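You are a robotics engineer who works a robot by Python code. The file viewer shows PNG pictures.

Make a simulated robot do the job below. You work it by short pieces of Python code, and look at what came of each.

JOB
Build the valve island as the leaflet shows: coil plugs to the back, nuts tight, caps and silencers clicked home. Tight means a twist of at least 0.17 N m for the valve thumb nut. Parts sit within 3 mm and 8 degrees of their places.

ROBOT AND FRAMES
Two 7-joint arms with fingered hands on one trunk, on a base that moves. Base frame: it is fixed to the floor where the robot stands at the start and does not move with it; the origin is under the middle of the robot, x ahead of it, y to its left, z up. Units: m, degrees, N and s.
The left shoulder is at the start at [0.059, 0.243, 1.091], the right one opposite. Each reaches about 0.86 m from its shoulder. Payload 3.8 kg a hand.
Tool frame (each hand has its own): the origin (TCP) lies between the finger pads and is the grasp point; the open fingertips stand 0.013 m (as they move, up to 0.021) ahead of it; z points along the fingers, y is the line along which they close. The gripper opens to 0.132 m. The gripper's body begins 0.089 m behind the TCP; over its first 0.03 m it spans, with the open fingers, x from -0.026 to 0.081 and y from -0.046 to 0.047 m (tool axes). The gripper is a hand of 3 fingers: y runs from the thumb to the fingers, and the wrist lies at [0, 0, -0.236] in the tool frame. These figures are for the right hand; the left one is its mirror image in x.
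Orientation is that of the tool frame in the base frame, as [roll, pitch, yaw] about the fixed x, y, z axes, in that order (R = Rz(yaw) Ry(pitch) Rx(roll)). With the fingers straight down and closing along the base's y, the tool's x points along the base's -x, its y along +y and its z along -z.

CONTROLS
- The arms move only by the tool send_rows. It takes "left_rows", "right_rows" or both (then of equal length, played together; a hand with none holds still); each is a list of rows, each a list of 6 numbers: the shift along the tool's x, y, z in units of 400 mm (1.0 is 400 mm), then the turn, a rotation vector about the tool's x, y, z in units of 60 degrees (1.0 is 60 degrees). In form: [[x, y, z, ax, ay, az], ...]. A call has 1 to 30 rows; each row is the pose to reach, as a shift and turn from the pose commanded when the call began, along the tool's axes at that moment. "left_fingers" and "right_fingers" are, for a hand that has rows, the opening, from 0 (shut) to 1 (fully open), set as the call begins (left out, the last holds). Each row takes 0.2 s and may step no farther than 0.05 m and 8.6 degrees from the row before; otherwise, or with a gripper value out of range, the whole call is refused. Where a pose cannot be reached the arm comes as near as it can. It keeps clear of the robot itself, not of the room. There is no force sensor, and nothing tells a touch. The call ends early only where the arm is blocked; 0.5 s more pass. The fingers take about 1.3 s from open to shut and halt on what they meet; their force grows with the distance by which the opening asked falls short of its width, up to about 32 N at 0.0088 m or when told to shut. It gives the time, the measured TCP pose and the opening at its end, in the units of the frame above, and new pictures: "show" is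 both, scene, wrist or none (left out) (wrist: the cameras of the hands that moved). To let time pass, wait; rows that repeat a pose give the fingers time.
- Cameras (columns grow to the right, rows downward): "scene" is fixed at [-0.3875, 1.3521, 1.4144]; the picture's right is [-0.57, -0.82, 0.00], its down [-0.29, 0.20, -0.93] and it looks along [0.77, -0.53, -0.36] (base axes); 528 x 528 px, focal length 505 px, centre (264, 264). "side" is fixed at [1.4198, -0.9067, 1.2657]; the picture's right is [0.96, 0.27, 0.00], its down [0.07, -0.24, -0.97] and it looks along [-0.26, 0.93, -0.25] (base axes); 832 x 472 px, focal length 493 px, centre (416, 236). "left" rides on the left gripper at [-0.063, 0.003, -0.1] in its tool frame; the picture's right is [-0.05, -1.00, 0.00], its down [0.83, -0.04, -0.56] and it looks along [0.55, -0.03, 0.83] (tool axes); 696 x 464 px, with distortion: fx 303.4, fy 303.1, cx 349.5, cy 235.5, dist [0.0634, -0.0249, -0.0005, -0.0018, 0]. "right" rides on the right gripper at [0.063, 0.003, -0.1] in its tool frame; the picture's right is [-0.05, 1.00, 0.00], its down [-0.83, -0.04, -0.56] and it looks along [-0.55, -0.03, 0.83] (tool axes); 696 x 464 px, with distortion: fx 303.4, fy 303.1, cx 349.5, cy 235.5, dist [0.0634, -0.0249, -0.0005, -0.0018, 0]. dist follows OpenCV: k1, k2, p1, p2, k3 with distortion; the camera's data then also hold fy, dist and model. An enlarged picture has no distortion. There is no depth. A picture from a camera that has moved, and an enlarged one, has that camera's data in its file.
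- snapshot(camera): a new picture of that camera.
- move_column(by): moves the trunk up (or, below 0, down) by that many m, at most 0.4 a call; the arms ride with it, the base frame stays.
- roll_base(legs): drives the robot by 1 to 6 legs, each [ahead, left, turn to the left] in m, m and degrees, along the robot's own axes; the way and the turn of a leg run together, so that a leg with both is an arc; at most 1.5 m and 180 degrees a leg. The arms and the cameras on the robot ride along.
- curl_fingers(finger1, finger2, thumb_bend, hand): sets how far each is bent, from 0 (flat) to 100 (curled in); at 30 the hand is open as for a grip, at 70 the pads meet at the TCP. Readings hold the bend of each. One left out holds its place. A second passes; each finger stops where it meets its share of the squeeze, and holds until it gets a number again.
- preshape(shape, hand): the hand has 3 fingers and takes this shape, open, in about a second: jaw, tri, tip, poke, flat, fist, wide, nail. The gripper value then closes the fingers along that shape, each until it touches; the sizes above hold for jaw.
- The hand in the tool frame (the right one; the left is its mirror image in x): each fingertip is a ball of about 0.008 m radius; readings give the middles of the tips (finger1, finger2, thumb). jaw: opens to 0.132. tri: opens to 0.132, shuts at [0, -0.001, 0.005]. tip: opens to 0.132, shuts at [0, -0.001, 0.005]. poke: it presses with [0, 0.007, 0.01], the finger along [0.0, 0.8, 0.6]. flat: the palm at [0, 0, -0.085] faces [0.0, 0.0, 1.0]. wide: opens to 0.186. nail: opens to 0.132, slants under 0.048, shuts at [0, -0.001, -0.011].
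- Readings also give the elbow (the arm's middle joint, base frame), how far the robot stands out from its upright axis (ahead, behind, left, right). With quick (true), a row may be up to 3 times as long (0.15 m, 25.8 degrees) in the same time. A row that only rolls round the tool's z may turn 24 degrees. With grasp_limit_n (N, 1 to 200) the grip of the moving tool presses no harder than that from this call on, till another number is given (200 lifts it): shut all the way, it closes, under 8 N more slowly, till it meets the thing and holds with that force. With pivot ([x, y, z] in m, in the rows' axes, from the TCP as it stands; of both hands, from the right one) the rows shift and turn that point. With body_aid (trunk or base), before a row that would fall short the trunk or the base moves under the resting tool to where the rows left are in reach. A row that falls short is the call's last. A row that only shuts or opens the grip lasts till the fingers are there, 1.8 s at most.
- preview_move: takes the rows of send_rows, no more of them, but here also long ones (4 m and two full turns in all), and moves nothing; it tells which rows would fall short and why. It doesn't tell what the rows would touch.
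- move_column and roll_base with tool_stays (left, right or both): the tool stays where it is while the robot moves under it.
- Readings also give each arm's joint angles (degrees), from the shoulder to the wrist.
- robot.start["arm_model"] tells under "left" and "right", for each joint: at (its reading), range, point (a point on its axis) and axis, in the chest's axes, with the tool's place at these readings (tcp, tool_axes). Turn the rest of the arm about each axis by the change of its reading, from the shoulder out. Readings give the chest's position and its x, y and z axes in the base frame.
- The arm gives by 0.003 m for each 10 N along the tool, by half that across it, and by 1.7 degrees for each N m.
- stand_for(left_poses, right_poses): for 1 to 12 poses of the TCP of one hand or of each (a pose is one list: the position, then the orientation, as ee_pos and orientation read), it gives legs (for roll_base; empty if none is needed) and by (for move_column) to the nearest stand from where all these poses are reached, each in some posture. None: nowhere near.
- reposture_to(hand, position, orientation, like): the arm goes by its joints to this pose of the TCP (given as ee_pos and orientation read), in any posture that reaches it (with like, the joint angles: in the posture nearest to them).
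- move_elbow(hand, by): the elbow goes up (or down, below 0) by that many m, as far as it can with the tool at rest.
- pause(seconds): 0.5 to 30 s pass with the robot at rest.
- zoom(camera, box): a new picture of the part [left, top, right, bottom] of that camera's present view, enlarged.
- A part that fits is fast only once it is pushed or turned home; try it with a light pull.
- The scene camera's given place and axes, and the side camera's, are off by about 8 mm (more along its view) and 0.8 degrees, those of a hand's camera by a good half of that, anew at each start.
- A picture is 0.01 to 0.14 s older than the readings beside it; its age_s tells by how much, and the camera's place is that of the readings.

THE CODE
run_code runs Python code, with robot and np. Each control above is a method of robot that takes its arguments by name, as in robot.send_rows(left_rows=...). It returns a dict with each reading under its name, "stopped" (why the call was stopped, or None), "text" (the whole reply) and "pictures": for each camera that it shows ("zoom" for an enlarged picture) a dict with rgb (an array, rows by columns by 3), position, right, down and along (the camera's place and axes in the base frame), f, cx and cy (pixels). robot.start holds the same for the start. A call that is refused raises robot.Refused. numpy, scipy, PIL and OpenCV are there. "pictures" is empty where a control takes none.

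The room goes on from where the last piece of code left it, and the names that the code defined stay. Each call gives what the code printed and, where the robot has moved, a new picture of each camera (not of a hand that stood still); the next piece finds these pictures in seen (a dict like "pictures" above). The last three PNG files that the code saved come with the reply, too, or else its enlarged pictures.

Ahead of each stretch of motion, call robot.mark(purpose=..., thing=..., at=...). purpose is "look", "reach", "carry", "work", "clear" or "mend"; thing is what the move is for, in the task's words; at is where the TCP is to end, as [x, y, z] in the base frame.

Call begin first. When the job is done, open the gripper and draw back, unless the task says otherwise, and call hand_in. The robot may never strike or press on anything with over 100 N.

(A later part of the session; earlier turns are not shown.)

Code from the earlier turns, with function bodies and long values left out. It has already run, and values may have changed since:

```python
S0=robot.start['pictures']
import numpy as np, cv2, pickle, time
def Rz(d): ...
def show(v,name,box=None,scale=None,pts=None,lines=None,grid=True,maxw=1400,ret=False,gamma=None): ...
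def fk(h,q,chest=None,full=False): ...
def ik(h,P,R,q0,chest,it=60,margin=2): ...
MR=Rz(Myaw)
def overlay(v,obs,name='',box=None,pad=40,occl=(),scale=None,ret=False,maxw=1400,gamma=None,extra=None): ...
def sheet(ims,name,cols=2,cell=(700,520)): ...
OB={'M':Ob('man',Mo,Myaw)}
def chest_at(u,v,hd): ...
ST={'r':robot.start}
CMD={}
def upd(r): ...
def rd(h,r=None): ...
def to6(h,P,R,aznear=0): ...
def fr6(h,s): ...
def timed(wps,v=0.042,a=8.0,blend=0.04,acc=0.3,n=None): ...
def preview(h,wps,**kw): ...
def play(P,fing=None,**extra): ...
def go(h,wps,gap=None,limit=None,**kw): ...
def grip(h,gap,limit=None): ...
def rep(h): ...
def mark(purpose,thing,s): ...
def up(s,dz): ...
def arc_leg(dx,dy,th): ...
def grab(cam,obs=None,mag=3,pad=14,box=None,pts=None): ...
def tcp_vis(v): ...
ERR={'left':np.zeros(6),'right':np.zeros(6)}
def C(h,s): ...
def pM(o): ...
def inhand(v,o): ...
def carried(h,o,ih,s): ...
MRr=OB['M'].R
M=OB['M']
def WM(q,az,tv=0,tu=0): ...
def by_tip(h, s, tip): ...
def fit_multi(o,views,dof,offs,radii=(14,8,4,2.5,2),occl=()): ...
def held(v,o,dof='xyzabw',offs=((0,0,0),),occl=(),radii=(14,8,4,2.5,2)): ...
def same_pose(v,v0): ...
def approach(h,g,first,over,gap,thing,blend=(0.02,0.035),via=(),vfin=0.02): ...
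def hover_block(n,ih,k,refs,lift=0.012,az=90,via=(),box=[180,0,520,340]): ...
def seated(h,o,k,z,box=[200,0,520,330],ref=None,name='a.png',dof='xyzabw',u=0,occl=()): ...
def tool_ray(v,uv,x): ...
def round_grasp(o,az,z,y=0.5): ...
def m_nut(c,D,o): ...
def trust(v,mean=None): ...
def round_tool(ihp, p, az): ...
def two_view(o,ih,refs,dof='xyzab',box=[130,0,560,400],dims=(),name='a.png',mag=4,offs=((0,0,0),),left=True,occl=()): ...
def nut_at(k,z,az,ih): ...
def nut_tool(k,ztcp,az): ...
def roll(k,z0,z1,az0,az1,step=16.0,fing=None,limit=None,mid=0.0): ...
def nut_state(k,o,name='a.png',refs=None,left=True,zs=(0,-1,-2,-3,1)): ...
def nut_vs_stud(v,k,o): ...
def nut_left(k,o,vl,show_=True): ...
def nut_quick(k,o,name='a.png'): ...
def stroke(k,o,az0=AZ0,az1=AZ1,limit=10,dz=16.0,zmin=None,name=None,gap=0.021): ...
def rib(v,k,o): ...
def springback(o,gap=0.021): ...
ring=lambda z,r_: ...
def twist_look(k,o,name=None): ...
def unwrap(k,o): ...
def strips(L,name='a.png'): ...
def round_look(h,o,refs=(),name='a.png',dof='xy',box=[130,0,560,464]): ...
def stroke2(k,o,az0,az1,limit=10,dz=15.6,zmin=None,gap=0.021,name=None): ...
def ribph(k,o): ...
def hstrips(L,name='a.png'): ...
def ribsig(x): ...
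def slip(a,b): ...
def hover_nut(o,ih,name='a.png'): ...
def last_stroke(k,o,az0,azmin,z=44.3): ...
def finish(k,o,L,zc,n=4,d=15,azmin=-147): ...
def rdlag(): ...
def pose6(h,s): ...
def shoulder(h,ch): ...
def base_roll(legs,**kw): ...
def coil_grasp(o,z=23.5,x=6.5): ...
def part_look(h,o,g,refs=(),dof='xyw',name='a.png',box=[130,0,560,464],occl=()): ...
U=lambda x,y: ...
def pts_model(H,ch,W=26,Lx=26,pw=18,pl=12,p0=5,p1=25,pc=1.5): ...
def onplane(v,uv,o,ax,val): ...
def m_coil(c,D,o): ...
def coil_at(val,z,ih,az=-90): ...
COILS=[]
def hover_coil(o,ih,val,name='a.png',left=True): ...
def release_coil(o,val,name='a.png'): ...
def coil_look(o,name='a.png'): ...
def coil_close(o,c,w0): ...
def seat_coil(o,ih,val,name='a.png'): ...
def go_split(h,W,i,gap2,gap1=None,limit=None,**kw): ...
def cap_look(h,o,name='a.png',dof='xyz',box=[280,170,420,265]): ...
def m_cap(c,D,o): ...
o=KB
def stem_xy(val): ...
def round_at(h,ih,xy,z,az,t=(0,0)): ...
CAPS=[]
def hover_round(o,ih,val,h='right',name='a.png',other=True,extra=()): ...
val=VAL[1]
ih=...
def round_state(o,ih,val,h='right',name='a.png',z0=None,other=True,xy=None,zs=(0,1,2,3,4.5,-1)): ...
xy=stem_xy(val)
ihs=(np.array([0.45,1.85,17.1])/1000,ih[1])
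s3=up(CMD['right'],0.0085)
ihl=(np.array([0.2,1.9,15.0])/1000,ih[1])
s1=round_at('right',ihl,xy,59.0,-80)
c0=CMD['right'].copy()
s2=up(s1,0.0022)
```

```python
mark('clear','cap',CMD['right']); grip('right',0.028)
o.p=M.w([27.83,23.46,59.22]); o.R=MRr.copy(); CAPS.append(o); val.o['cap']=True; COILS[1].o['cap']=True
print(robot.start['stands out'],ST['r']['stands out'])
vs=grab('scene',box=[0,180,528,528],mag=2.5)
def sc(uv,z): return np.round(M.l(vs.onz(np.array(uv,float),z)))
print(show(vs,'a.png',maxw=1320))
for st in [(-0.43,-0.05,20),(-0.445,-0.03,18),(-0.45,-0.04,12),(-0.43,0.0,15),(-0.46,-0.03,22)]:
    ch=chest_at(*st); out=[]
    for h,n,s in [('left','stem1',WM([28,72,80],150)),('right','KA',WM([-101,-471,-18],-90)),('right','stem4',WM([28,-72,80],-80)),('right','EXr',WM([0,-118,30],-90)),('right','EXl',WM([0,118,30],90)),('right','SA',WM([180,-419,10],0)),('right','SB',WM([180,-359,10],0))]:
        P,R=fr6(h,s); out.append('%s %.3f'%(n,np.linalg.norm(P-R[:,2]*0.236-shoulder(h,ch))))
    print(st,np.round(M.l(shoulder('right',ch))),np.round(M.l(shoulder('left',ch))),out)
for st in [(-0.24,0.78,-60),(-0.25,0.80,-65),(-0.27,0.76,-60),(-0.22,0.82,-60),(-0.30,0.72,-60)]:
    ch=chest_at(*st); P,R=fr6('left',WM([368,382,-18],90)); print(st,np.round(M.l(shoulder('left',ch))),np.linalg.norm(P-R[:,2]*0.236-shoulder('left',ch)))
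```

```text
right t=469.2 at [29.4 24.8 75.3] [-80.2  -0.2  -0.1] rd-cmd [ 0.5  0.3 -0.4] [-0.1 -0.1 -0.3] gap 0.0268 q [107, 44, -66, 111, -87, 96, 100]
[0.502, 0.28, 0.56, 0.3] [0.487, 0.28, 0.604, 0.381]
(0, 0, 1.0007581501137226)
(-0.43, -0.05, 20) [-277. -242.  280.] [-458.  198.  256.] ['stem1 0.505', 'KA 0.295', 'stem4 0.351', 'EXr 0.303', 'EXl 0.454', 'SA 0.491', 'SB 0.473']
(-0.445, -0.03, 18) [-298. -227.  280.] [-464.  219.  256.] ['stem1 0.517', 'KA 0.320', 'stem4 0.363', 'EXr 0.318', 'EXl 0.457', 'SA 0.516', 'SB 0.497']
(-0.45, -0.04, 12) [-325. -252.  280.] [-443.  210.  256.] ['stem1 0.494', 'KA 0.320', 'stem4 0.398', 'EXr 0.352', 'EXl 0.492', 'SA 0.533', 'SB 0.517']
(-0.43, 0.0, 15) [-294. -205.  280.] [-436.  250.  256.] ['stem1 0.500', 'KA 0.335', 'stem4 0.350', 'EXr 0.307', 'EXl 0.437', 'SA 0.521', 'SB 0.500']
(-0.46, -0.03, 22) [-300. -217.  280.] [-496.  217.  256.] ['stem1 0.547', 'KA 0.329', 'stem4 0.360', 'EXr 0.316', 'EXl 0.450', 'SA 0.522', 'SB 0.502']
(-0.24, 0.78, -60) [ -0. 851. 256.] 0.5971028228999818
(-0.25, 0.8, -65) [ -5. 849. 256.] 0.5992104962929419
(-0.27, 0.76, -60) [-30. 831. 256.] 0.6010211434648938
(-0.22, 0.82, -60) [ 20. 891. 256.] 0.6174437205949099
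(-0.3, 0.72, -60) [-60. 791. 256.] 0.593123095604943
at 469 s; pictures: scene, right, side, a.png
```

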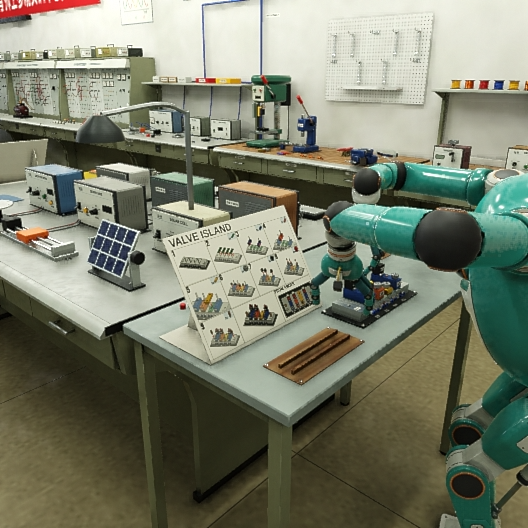

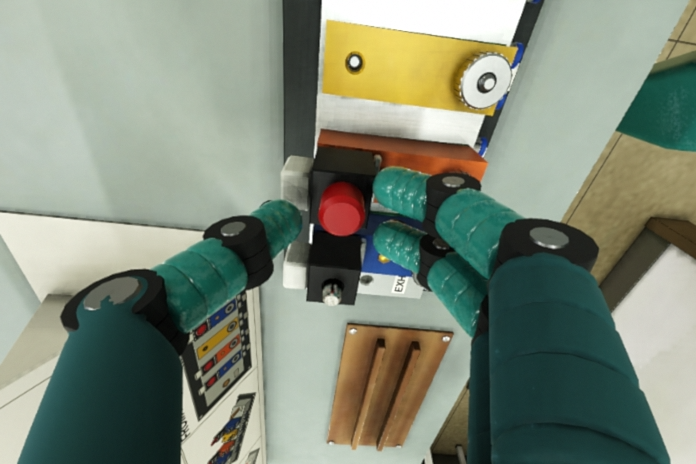

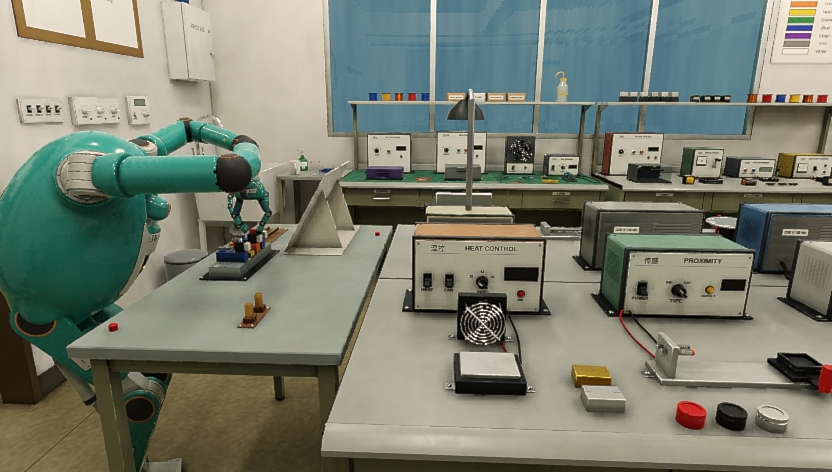

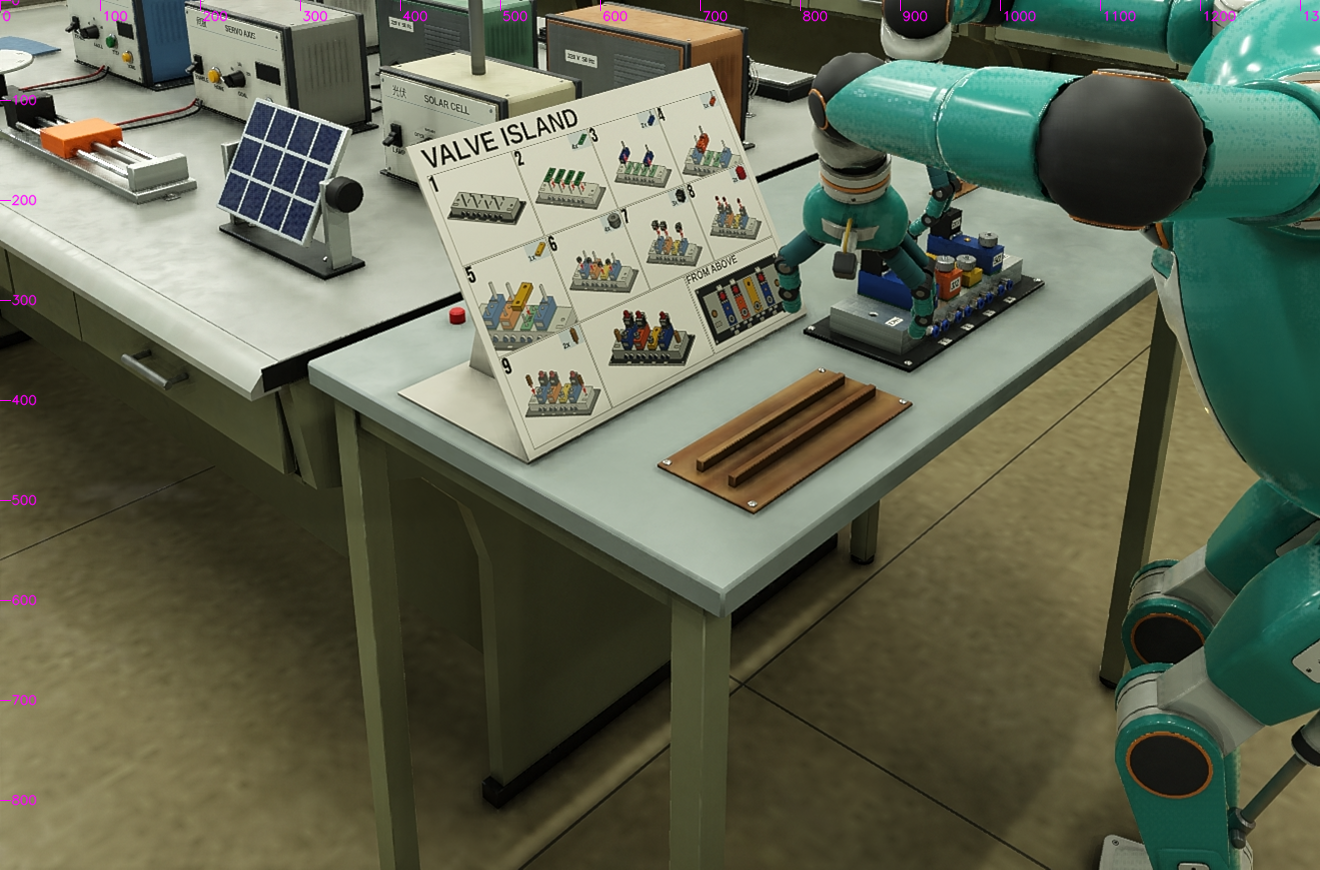

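```python
S0={'scene':robot.snapshot(camera='scene')['pictures']['scene'],'side':robot.snapshot(camera='side')['pictures']['side']} if False else S0
va=grab('scene',box=[240,280,528,528],mag=3); vb=grab('side',box=[0,270,300,472],mag=3.5)
b=np.array(ST['r']['robot x, y, heading']); Rb=Rz(b[2]); Bp=np.r_[b[:2],0]
def rob(p): return Bp+Rb@np.array(p)
lines=[]
def wire(v):
    L=[]
    for y in(-0.15,0.15):
        for z in(0,0.2,0.4,0.6): L.append(v.proj(np.array([rob([x,y,z]) for x in(-0.1,0.3)])))
        for x in(0,0.1,0.2,0.3): L.append(v.proj(np.array([rob([x,y,z]) for z in(0,0.6)])))
    return L
print(show(va,'a.png',lines=wire(va),maxw=1100)); print(show(vb,'b.png',lines=wire(vb),maxw=1200))
print('bench corner',sc((262,372),M.w([0,0,-34])[2]),sc((252,400),M.w([0,0,-50])[2]),'table corners',sc((722,590),M.w([0,0,-34])[2]),sc((310,363),M.w([0,0,-34])[2]),'leaflet',sc((530,461),M.w([0,0,-33])[2]),sc((399,394),M.w([0,0,-32])[2]),'cap',sc((457,322),M.w([0,0,-33])[2]),'panel',sc((328,281),M.w([0,0,-34])[2]),sc((365,264),M.w([0,0,-34])[2]))
```

```text
(0, 0, 1.2746234067207416)
(0, 0, 1.1428571428571428)
bench corner [420. 594. -34.] [403. 618. -50.] table corners [-149.  549.  -34.] [401. 550. -34.] leaflet [ 93. 525. -33.] [277. 530. -32.] cap [364. 386. -33.] panel [566. 416. -34.] [576. 356. -34.]
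at 469 s; pictures: a.png, b.png
```

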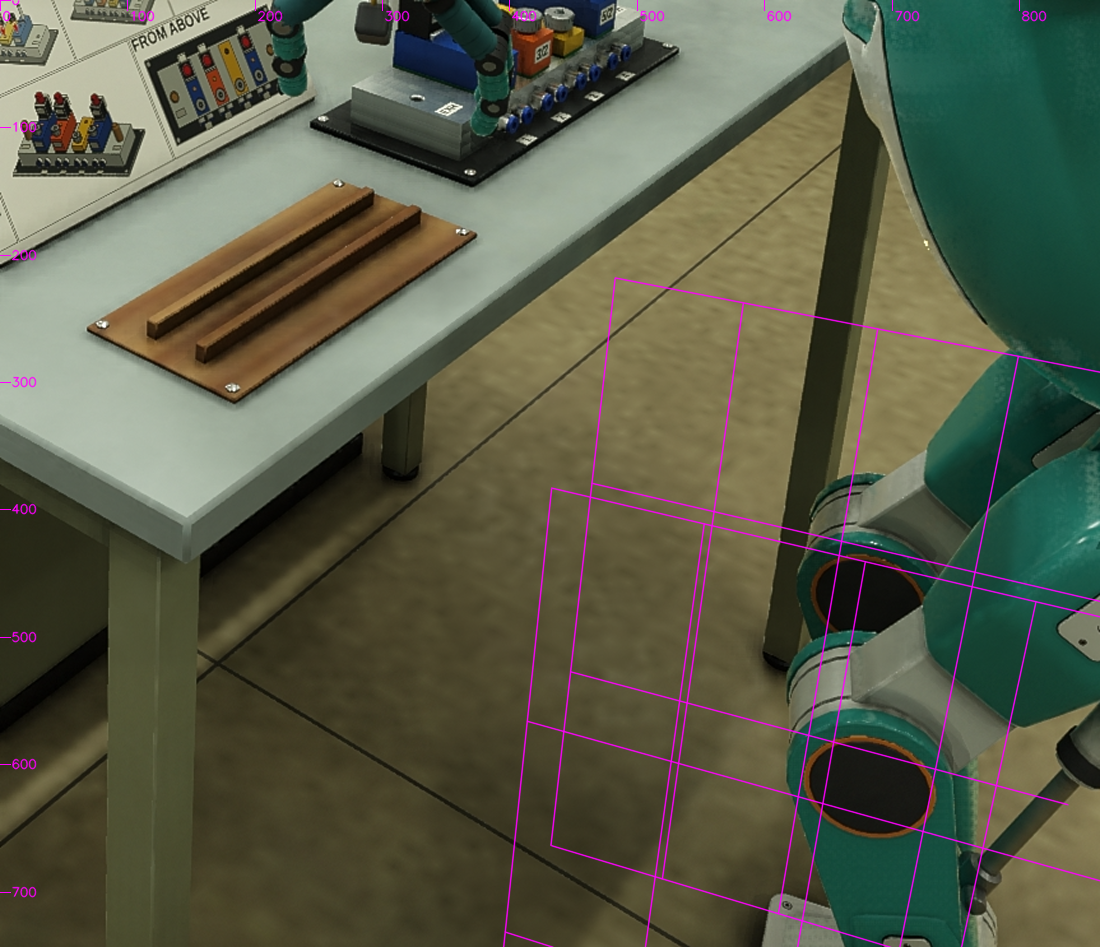

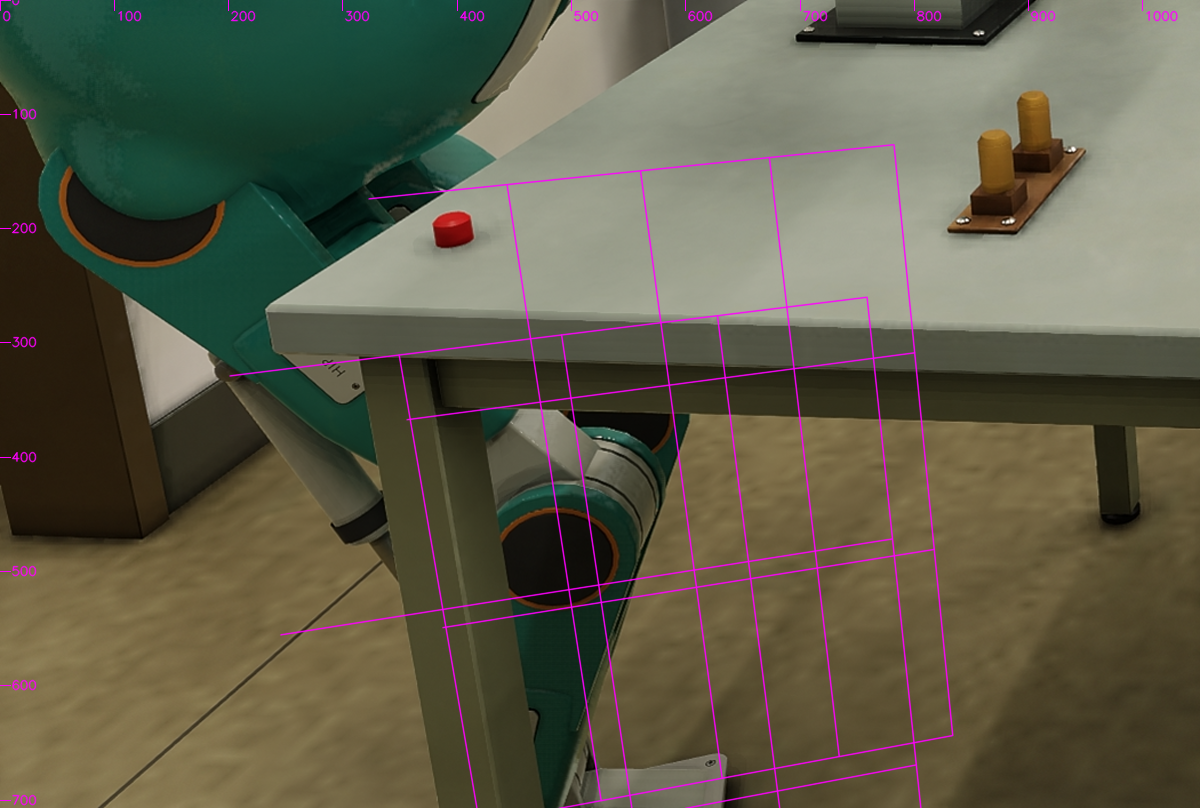

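```python
k_=1.1428571428571428
for nm,uv in [('door foot',(140,540)),('door foot2',(168,512)),('skirt',(265,448))]: print(nm,np.round(M.l(vb.onz(np.array(uv)/k_,0.0))))
vs2=grab('side',box=[100,150,330,330],mag=3); print(show(vs2,'a.png',maxw=900))
def base_now(): return np.array(ST['r']['robot x, y, heading'])
B0=(-377-3.1,-95+5.2,19.7)
def rel(b,a,l,z,az): 
    q=np.array(b[:2])+Rz(b[2])[:2,:2]@np.array([a,l]); return WM([q[0],q[1],z],az)
tl=rel(B0,330,420,90,115); tr=rel(B0,330,-430,120,-80)
print(M.l(tl[:3]),M.l(tr[:3]))
preview('left',[tl]); Wr=[up(CMD['right'],0.045),tr]; preview('right',Wr,blend=0.025)
def legs_for(b0,stands):
    out=[]; b=b0
    for s in stands:
        d=Rz(-b[2])[:2,:2]@(np.array(s[:2])-np.array(b[:2]))/1000; out.append(arc_leg(d[0],d[1],s[2]-b[2])); b=s
    return out
ST_E=[(-400,600,-10),(-150,805,-70)]
LE=legs_for(B0,ST_E); print(LE)
# swept points
def sweep(b0,legs,pts):
    b=np.array(b0,float); out=[]
    for a,l,t in legs:
        for i in range(40):
            b[:2]+=Rz(b[2]+t/80)[:2,:2]@np.array([a,l])*1000/40; b[2]+=t/40
            if i%10==9: out.append(np.r_[b,np.concatenate([b[:2]+Rz(b[2])[:2,:2]@np.array(p) for p in pts]),np.hypot(b[0]+147,b[1]-545) if b[1]>545 else -147-b[0]])
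    return np.round(out)
print(sweep(B0,LE,[(330,420),(330,-430)]))
```

```text
door foot [-1158.   411.  -836.]
door foot2 [-1170.   465.  -836.]
skirt [-1159.   600.  -836.]
(0, 0, 1.0830324909747293)
[-210.9947  416.8591   90.    ] [  75.5362 -383.3909  120.    ]
left 9 every row is in reach
left fingertips at the last pose, as now bent (base frame): [[0.167, 0.685, 0.921], [0.182, 0.667, 0.921], [0.266, 0.748, 0.922]]
right 14 every row is in reach
right fingertips at the last pose, as now bent (base frame): [[0.664, -0.024, 0.95], [0.654, -0.002, 0.949], [0.7, 0.005, 0.951]]
[[0.03892641210513721, 0.6967875921268304, -29.7], [0.06255921602082087, 0.33273237501391545, -60.0]]
[[-419.   80.   12. -186.  561.   -5. -270.  272.]
 [-435.  254.    5. -142.  700.  -70. -147.  288.]
 [-429.  428.   -3.  -80.  833. -118.  -16.  282.]
 [-400.  600.  -10.   -2.  956. -150.  119.  259.]
 [-360.  674.  -25.  116.  916. -243.  145.  249.]
 [-302.  736.  -40.  220.  846. -326.  194.  246.]
 [-231.  781.  -55.  303.  751. -394.  264.  250.]
 [-150.  805.  -70.  358.  639. -441.  348.  260.]]
at 469 s; pictures: scene, side, a.png
```

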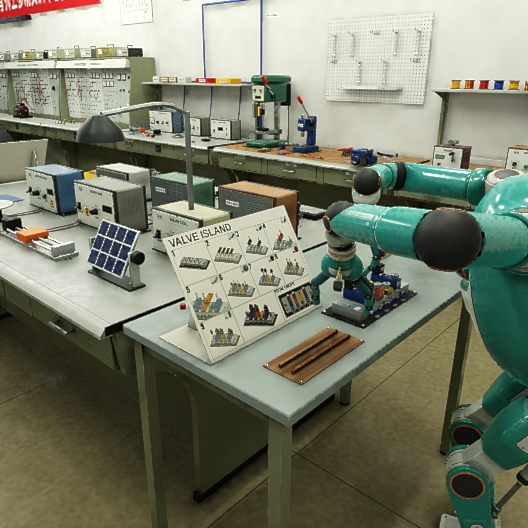

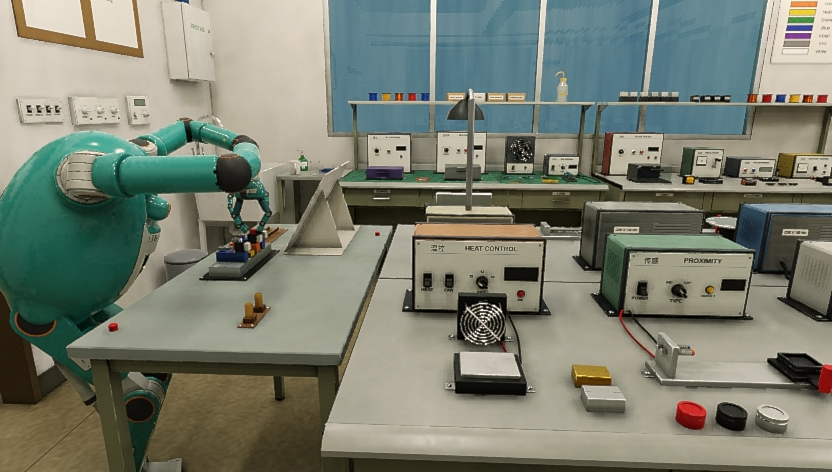

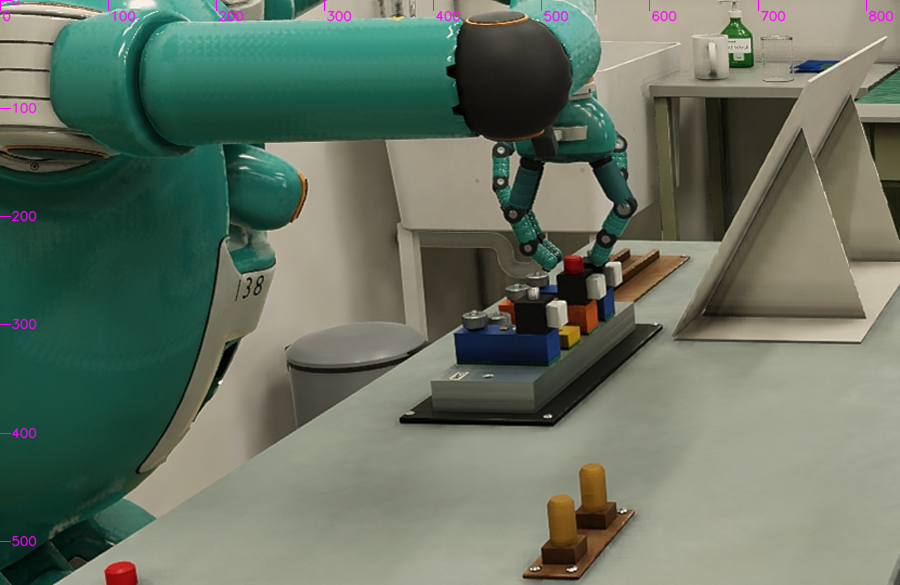

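```python
mark('clear','cap',tr)
Pr=timed([CMD['right']]+Wr,blend=0.02,v=[0.03,0.042]); Pl=timed([CMD['left'],tl],n=len(Pr))
play({'right':Pr,'left':Pl},{'left':0.036/0.132}); rep('left'); rep('right')
def base_roll(legs,**kw):
    r0=ST['r']; b0=np.array(r0['robot x, y, heading']); pre={h:to6(h,*rd(h),CMD[h][3]) for h in CMD}
    r=upd(robot.roll_base(legs=legs,**kw)); b1=np.array(r['robot x, y, heading']); dth=(b1[2]-b0[2]+180)%360-180
    print('t',r['time_s'],r['stopped'],'base',np.round(M.l(np.r_[b1[:2],0])[:2]),round(b1[2]-M.yaw,2))
    post={h:to6(h,*rd(h),CMD[h][3]+dth) for h in CMD}
    # rigid motion from both hands' readings
    th=np.mean([post[h][3]-pre[h][3] for h in CMD]); A=np.array([pre[h][:2] for h in CMD]); B=np.array([post[h][:2] for h in CMD])
    da,db=A[1]-A[0],B[1]-B[0]; th2=np.degrees(np.arctan2(da[0]*db[1]-da[1]*db[0],da@db)); th2=th+(th2-th+180)%360-180; print('turn',dth,th,th2); th=0.5*(th+th2)
    Q=Rz(th)[:2,:2]; t=B.mean(0)-Q@A.mean(0)
    for h in CMD:
        c=CMD[h]; CMD[h]=np.r_[Q@c[:2]+t,c[2],c[3]+th,Q@c[4:]]; e=ERR[h]; ERR[h]=np.r_[Q@e[:2],e[2],e[3],Q@e[4:]]; rep(h)
    return r
if not ST['bad']:
    KC=OB['KC']; mark('reach','cap',np.r_[KC.w([0,0,15])])
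    r=base_roll(LE)
```

```text
left t=472.7 at [-211.9  417.    91.1] [115.1   0.    0. ] rd-cmd [-0.5  0.5  0.8] [0. 0. 0.] gap 0.0358 q [100, 123, -79, 130, -74, 79, 34]
right t=472.7 at [  76.9 -384.4  119.9] [-80.2  -0.2  -0.1] rd-cmd [ 0.9 -1.  -0.4] [-0.3 -0.2 -0.1] gap 0.0272 q [84, 126, -61, 128, -67, 79, 36]
t 482.5 None base [-155.  831.] -68.68
turn -88.5 -88.70000000000005 -88.75123730619043
left t=482.5 at [355.8 671.6  90.4] [26.3  0.1 -0.1] rd-cmd [-0.5 -0.1  0.1] [-0.1  0.1 -0.1] gap 0.0358 q [100, 123, -79, 130, -74, 79, 34]
right t=482.5 at [-437.1  366.1  119.3] [-168.8   -0.1    0.2] rd-cmd [-0.1 -0.4 -1. ] [-0.2 -0.1  0.2] gap 0.0272 q [84, 126, -61, 128, -68, 79, 36]
at 483 s; pictures: scene, right, left, side
```

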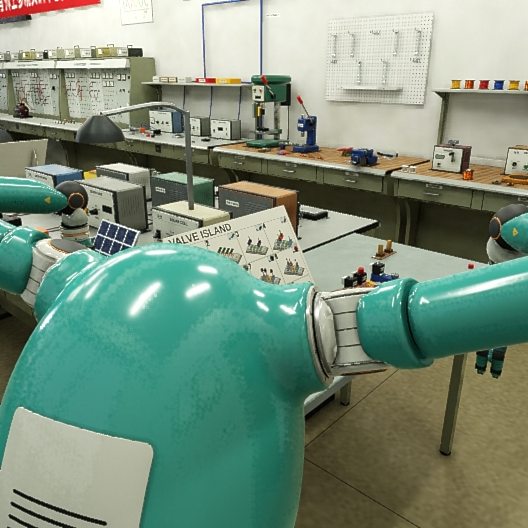

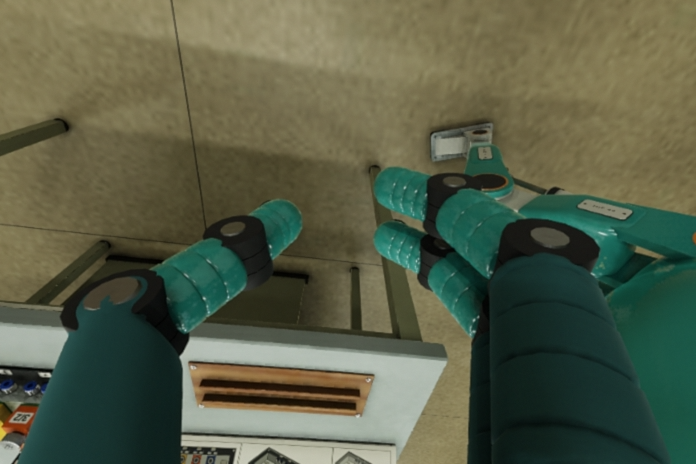

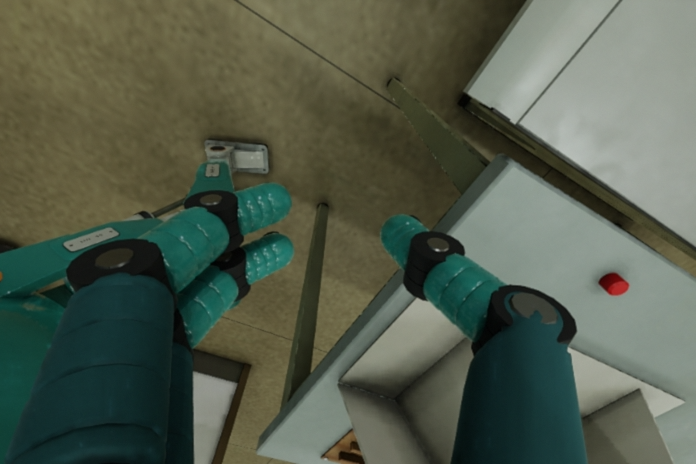

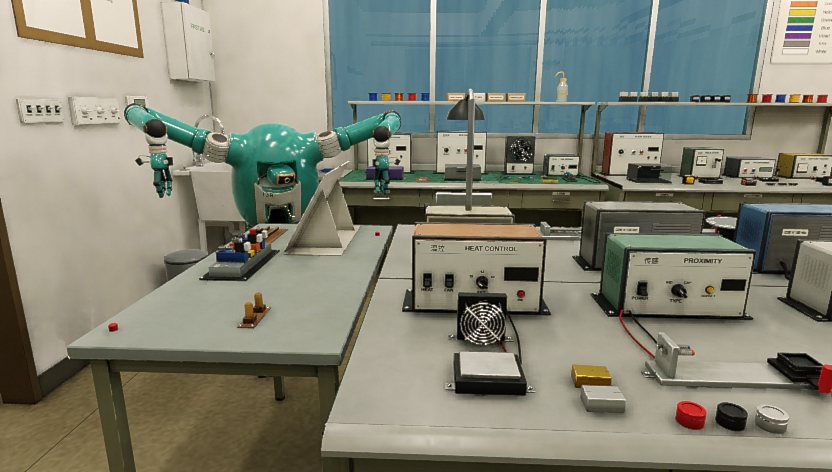

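```python
w=grab('left',[KC],mag=6,pad=25); trust(w); c=KC.copy(); fit_multi(c,[w],'xy',[(0,0,0),(5,0,0),(-5,0,0),(0,5,0),(0,-5,0)],radii=(25,12,6,3,2)); print(pM(c),pM(KC))
overlay(w,[c],'a.png',pad=100,maxw=600)
KC.p=c.p.copy()
ERR['left']=np.r_[0,0,0.0003,0,0,0]
def round_grasp_h(h,o,az,z,y=1.5): return by_tip(h,np.r_[o.w([0,0,z]),az,0,0],[0,y,0])
g=round_grasp_h('left',KC,40,15.9); hv=up(C('left',g),0.04)
W=[WM([368,470,75],36),hv]; preview('left',W+[C('left',g)],blend=[0.06,0.02])
q=np.array(ST['r']['left_joint angles']); chn=(np.array(ST['r']['chest position']),np.array(ST['r']['chest axes']).T)
print(M.l(ST['r']['left_elbow']))
for s in timed([CMD['left']]+W+[C('left',g)],blend=[0.06,0.02]):
    q,e=ik('left',*fr6('left',s),q,chn); out=fk('left',q,chn,True)
print(np.round(q),e,[np.round(M.l(x)) if np.shape(x)==(3,) else np.shape(x) for x in out])
```

```text
fit n 72 inl 0.97 med 0.26
([368.29, 383.1, -33.74], [0.0, 0.0, -12.98]) ([368.25, 382.48, -33.74], [0.0, 0.0, -12.98])
left 12 every row is in reach
left fingertips at the last pose, as now bent (base frame): [[0.779, 0.833, 0.813], [0.765, 0.814, 0.813], [0.814, 0.792, 0.814]]
[372.7295 966.6728 379.3831]
[ 98.  67. -80.  72. -85.  79.  46.] 2.3460067194160796e-07 [array([369., 382., -18.]), (3, 3), (7, 3), (7, 3)]
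at 483 s; pictures: scene, side, a.png
```

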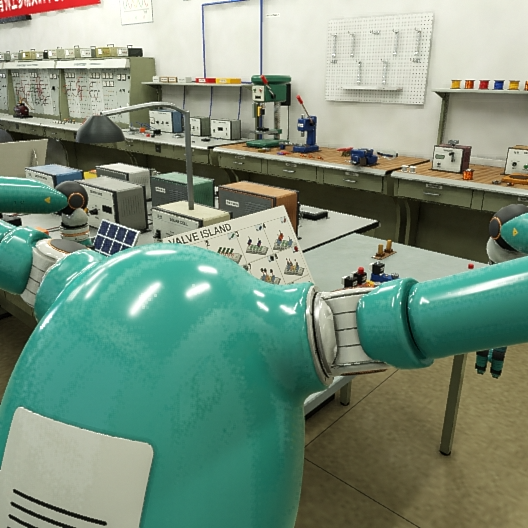

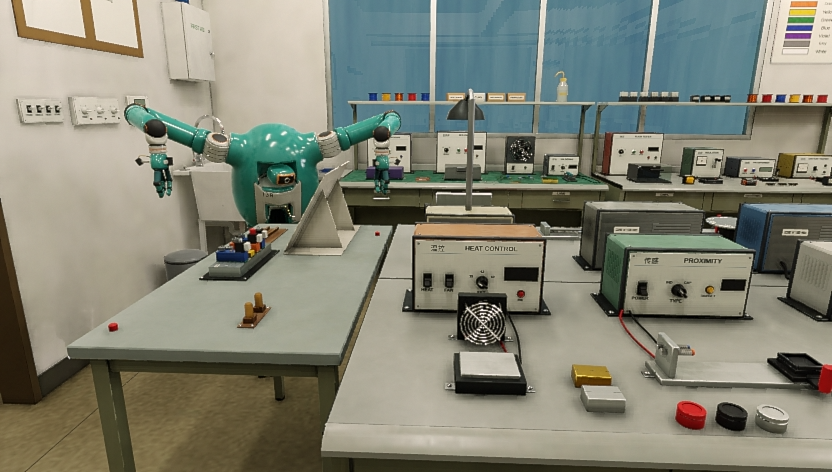

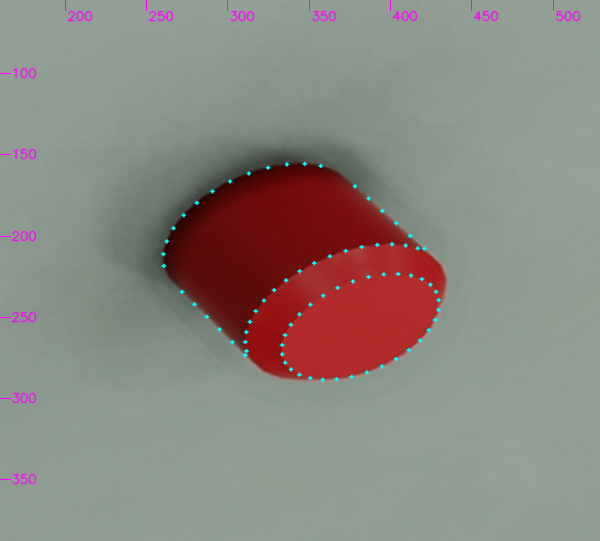

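```python
print(np.round([M.l(p) for p in out[2]]))
mark('reach','cap',g)
go('left',W+[C('left',g)],gap=0.031,blend=[0.06,0.02],v=[0.042,0.042,0.018]); print('elbow',M.l(ST['r']['left_elbow']))
w0,c,d=cap_look('left',KC,box=[275,170,420,265])
```

```text
[[ 23. 840. 258.]
 [ 91. 837. 270.]
 [179. 796. 273.]
 [372. 676. 274.]
 [391. 579. 258.]
 [369. 382. 218.]
 [369. 382. 163.]]
left t=485.5 at [368.4 382.9 -17.5] [39.9  0.2 -0.2] rd-cmd [-0.4  0.7  0.3] [-0.1  0.2 -0.2] gap 0.0327 q [97, 66, -78, 72, -86, 80, 46]
elbow [371.2457 675.6742 272.8831]
fit n 94 inl 0.98 med 0.29 {}
fit n 94 inl 0.98 med 0.25 {}
 z fixed [367.8, 382.49, -33.74] [ 0.95  0.65 16.32] free [367.7, 382.41, -33.94] [ 1.07  0.65 16.52] tips [[-0.0124, 0.0226, 0.0047], [0.012, 0.0238, 0.005], [0.0002, -0.0251, 0.0049]]
at 486 s; pictures: scene, left, side, a.png
```

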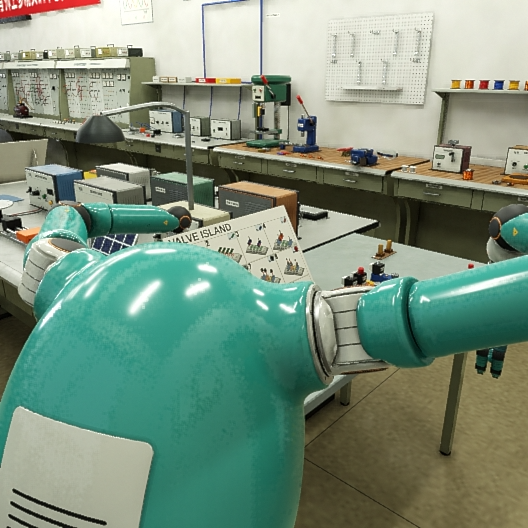

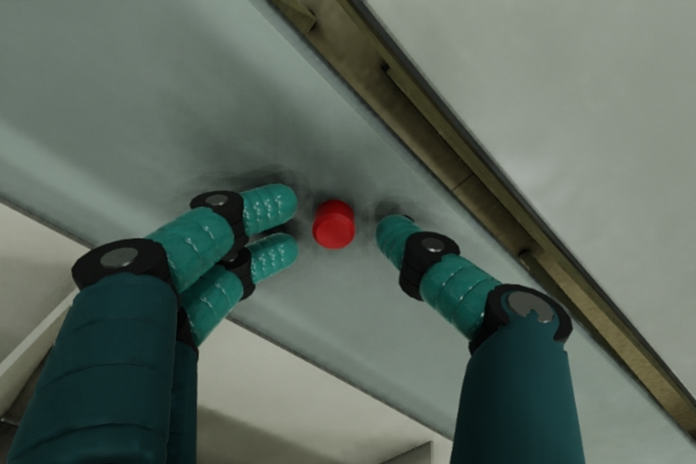

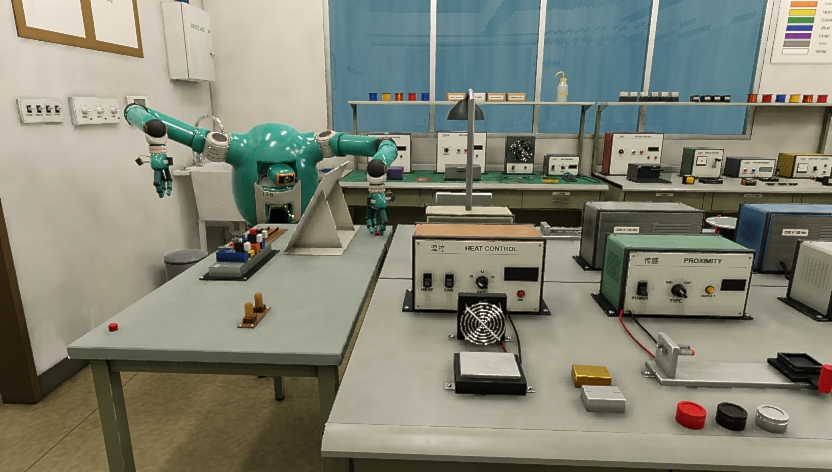

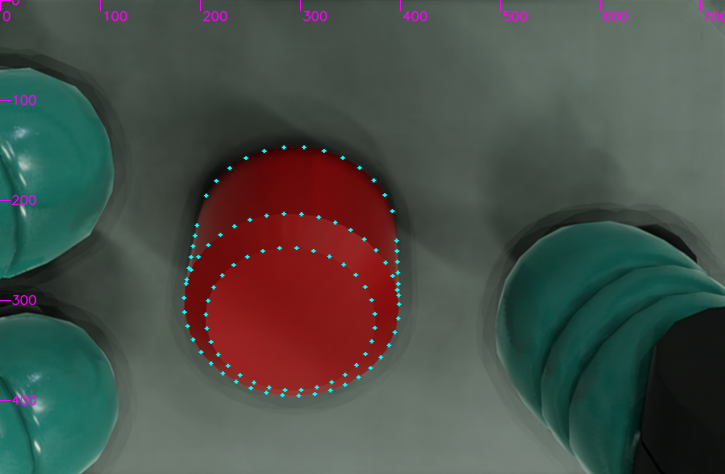

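```python
KC.p=c.p.copy(); o=KC
s=CMD['left'].copy(); P_,R_=fr6('left',s); s[:3]=P_+R_@np.array([0.0008,-0.0003,0.0011]); go('left',[s],v=0.004)
w0,c,d=cap_look('left',KC,box=[275,170,420,265]); o.p=c.p.copy()
grip('left',0,limit=8)
def cap_held(h,o,w0,name='a.png'):
    w=grab(h,box=[275,170,420,265],mag=5); same_pose(w,w0); P_,R_=tcp_vis(w)
    offs=[tuple((R_@np.array([0,y,0]))@o.R) for y in(-1.5,0,1.5,3,4.5)]
    fit_multi(o,[w],'xy',offs,radii=(10,6,3,2)); print(np.round(inhand(w,o)[0]*1000,2))
    e=o.copy(); ih2=held(w,e,'xyzab',radii=(5,3,2)); overlay(w,[e],name,box=[0,0,9999,9999],scale=1); return ih2
ih=cap_held('left',o,w0)
```

```text
left t=486.2 at [369.5 382.4 -19. ] [39.9  0.2 -0.2] rd-cmd [ 1.1  0.8 -0.1] [-0.1  0.2 -0.2] gap 0.0327 q [97, 66, -78, 72, -86, 80, 46]
fit n 94 inl 0.66 med 0.61 {}
fit n 94 inl 0.99 med 0.30 {}
 z fixed [368.3, 382.39, -33.74] [ 0.06  0.75 15.36] free [367.91, 382.09, -34.66] [ 0.55  0.76 16.28] tips [[-0.0124, 0.0226, 0.0047], [0.012, 0.0238, 0.005], [0.0002, -0.0251, 0.0049]]
left t=487.6 at [369.6 382.3 -18.9] [39.9  0.2 -0.2] rd-cmd [1.2 0.7 0. ] [-0.1  0.2 -0.2] gap 0.0081 q [97, 66, -78, 72, -86, 80, 46]
fit n 60 inl 0.72 med 0.60
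[ 0.48  1.12 15.36]
fit n 60 inl 1.00 med 0.18
 part ([367.98, 382.61, -33.57], [1.04, -0.69, -12.98]) in hand [ 0.16  1.12 15.2 ] [-179.11    0.51 -127.17]
 tips in part [[-0.4, 15.2, 10.3], [-15.6, -3.0, 10.3], [12.6, -8.4, 10.0]]
at 488 s; pictures: scene, left, side, a.png
```

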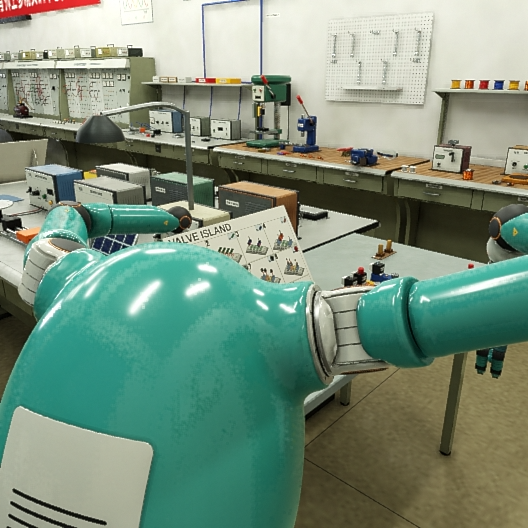

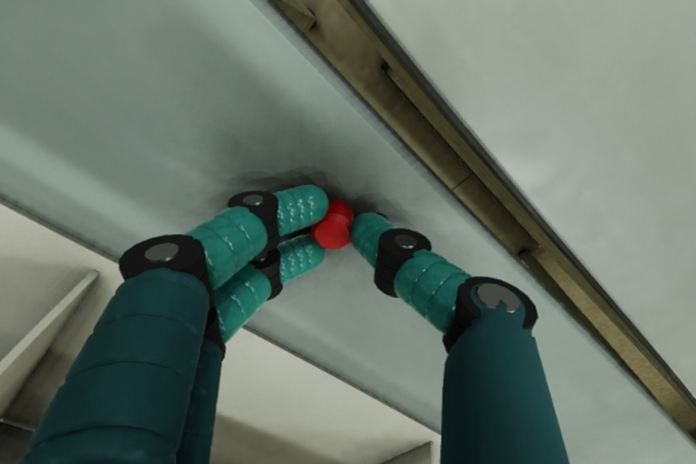

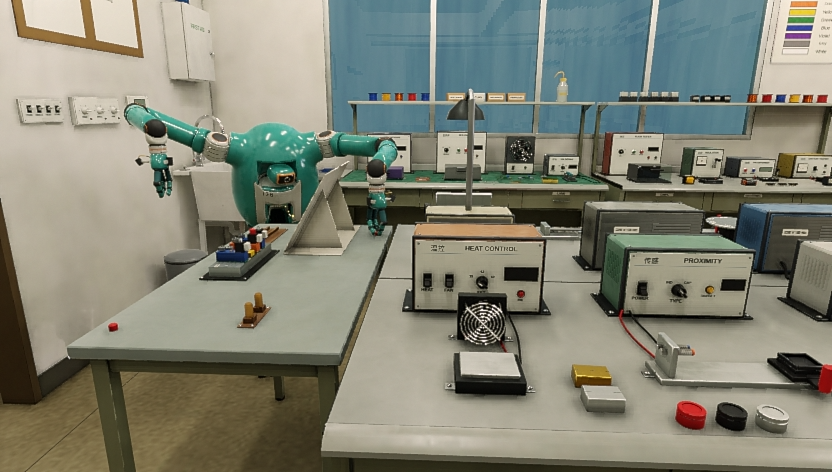

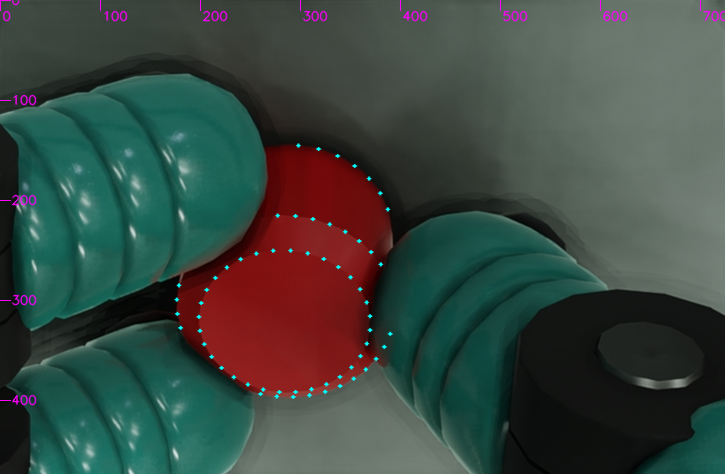

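```python
b=base_now(); B1=tuple(M.l(np.r_[b[:2],0])[:2])+(b[2]-M.yaw,); print(B1)
tl=rel(B1,330,415,105,38)
W=[up(CMD['left'],0.045),WM([368,480,85],39),tl]
mark('carry','cap',WM([28,72,88],120))
go('left',W,blend=[0.025,0.06],v=[0.025,0.042,0.042])
carried('left',o,ih,CMD['left']+ERR['left']); w=grab('left',box=[275,170,420,265],mag=5); trust(w); P_,R_=tcp_vis(w); o.p=P_+R_@ih[0]; o.R=R_@ih[1]
ih=held(w,o,'xyzab',radii=(8,5,3,2)); overlay(w,[o],'a.png',box=[0,0,9999,9999],scale=0.8)
LB=legs_for(B1,[(-400,620,-10),(-445,-25,18)]); print(LB); print(sweep(B1,LB,[(330,415),(330,-430)]))
```

```text
(np.float64(-155.22858610415452), np.float64(830.9637694648836), np.float64(-68.67684564521764))
left t=490.5 at [349.2 675.8 104.2] [37.9  0.1 -0.2] rd-cmd [-1.4  1.1 -1.1] [-0.2  0.1 -0.2] gap 0.0075 q [98, 125, -74, 131, -72, 81, 46]
fit n 52 inl 0.96 med 0.20
 part ([350.09, 675.85, 89.65], [-0.8, -1.39, -14.96]) in hand [ 0.64  0.95 15.39] [ 179.08    1.16 -127.2 ]
 tips in part [[0.2, 15.7, 10.8], [-14.3, -2.5, 10.3], [11.4, -7.9, 11.2]]
[[-0.05808532227199662, -0.3326713109545615, 58.67684564521764], [-0.09078399143567108, -0.6467058511900026, 28.0]]
[[-235.  804.  -54.  295.  781. -389.  284.  273.]
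 [-305.  758.  -39.  213.  869. -323.  216.  265.]
 [-361.  695.  -25.  112.  934. -241.  166.  262.]
 [-400.  620.  -10.   -3.  971. -150.  139.  264.]
 [-441.  462.   -3.  -90.  859. -134.   15.  294.]
 [-462.  300.    4. -162.  737. -103. -106.  315.]
 [-464.  137.   11. -219.  607.  -58. -222.  317.]
 [-445.  -25.   18. -259.  472.    2. -332.  298.]]
at 490 s; pictures: scene, left, side, a.png
```

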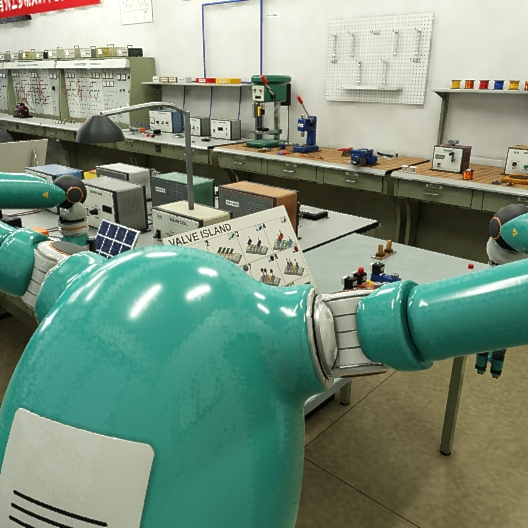

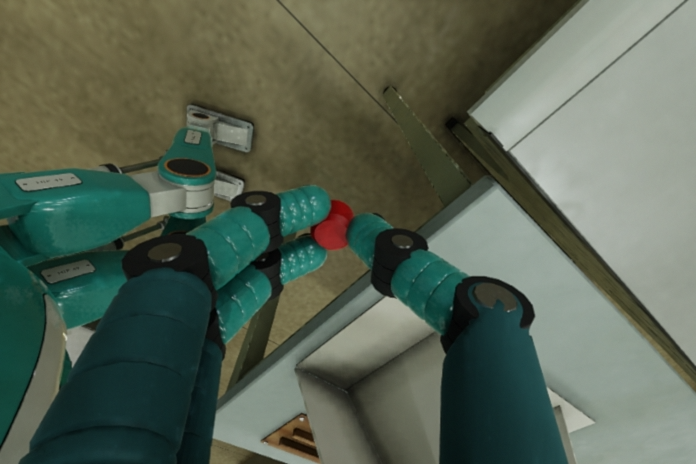

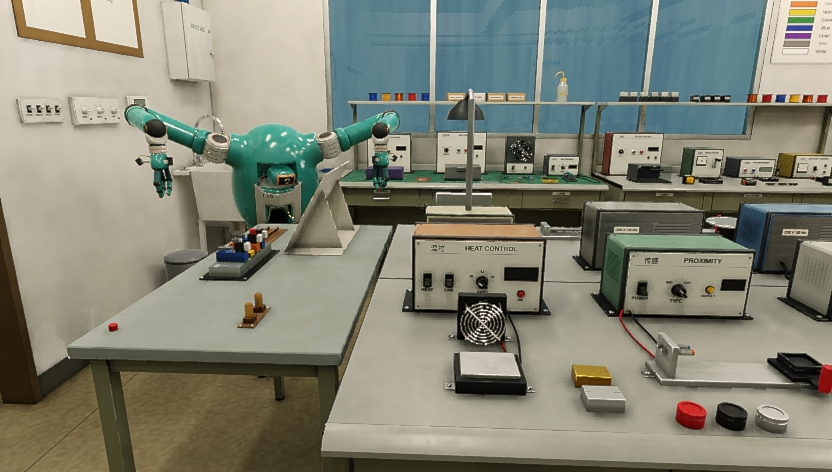

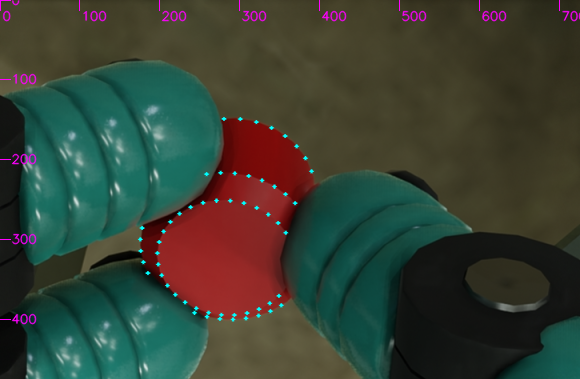

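```python
wa=grab('left',box=[290,185,400,262],mag=6); ta=ST['r']['left_fingertips']
upd(robot.pause(seconds=1.0))
wb=grab('left',box=[290,185,400,262],mag=6); print(ta,ST['r']['left_fingertips'],ST['r']['time_s'])
d=np.abs(wa.img.astype(int)-wb.img.astype(int)).sum(2); print(d.mean(),np.percentile(d,99.5))
sheet([wa.img,wb.img,np.clip(np.dstack([d]*3)*4,0,255).astype(np.uint8)],'a.png',cols=2,cell=(700,470))
```

```text
[[-0.012, 0.0105, 0.0048], [0.0113, 0.0111, 0.0053], [0.0, -0.0126, 0.0038]] [[-0.012, 0.0105, 0.0048], [0.0113, 0.0111, 0.0053], [0.0, -0.0126, 0.0038]] 491.5
8.251453839436673 32.0
at 491 s; pictures: scene, side, a.png
```

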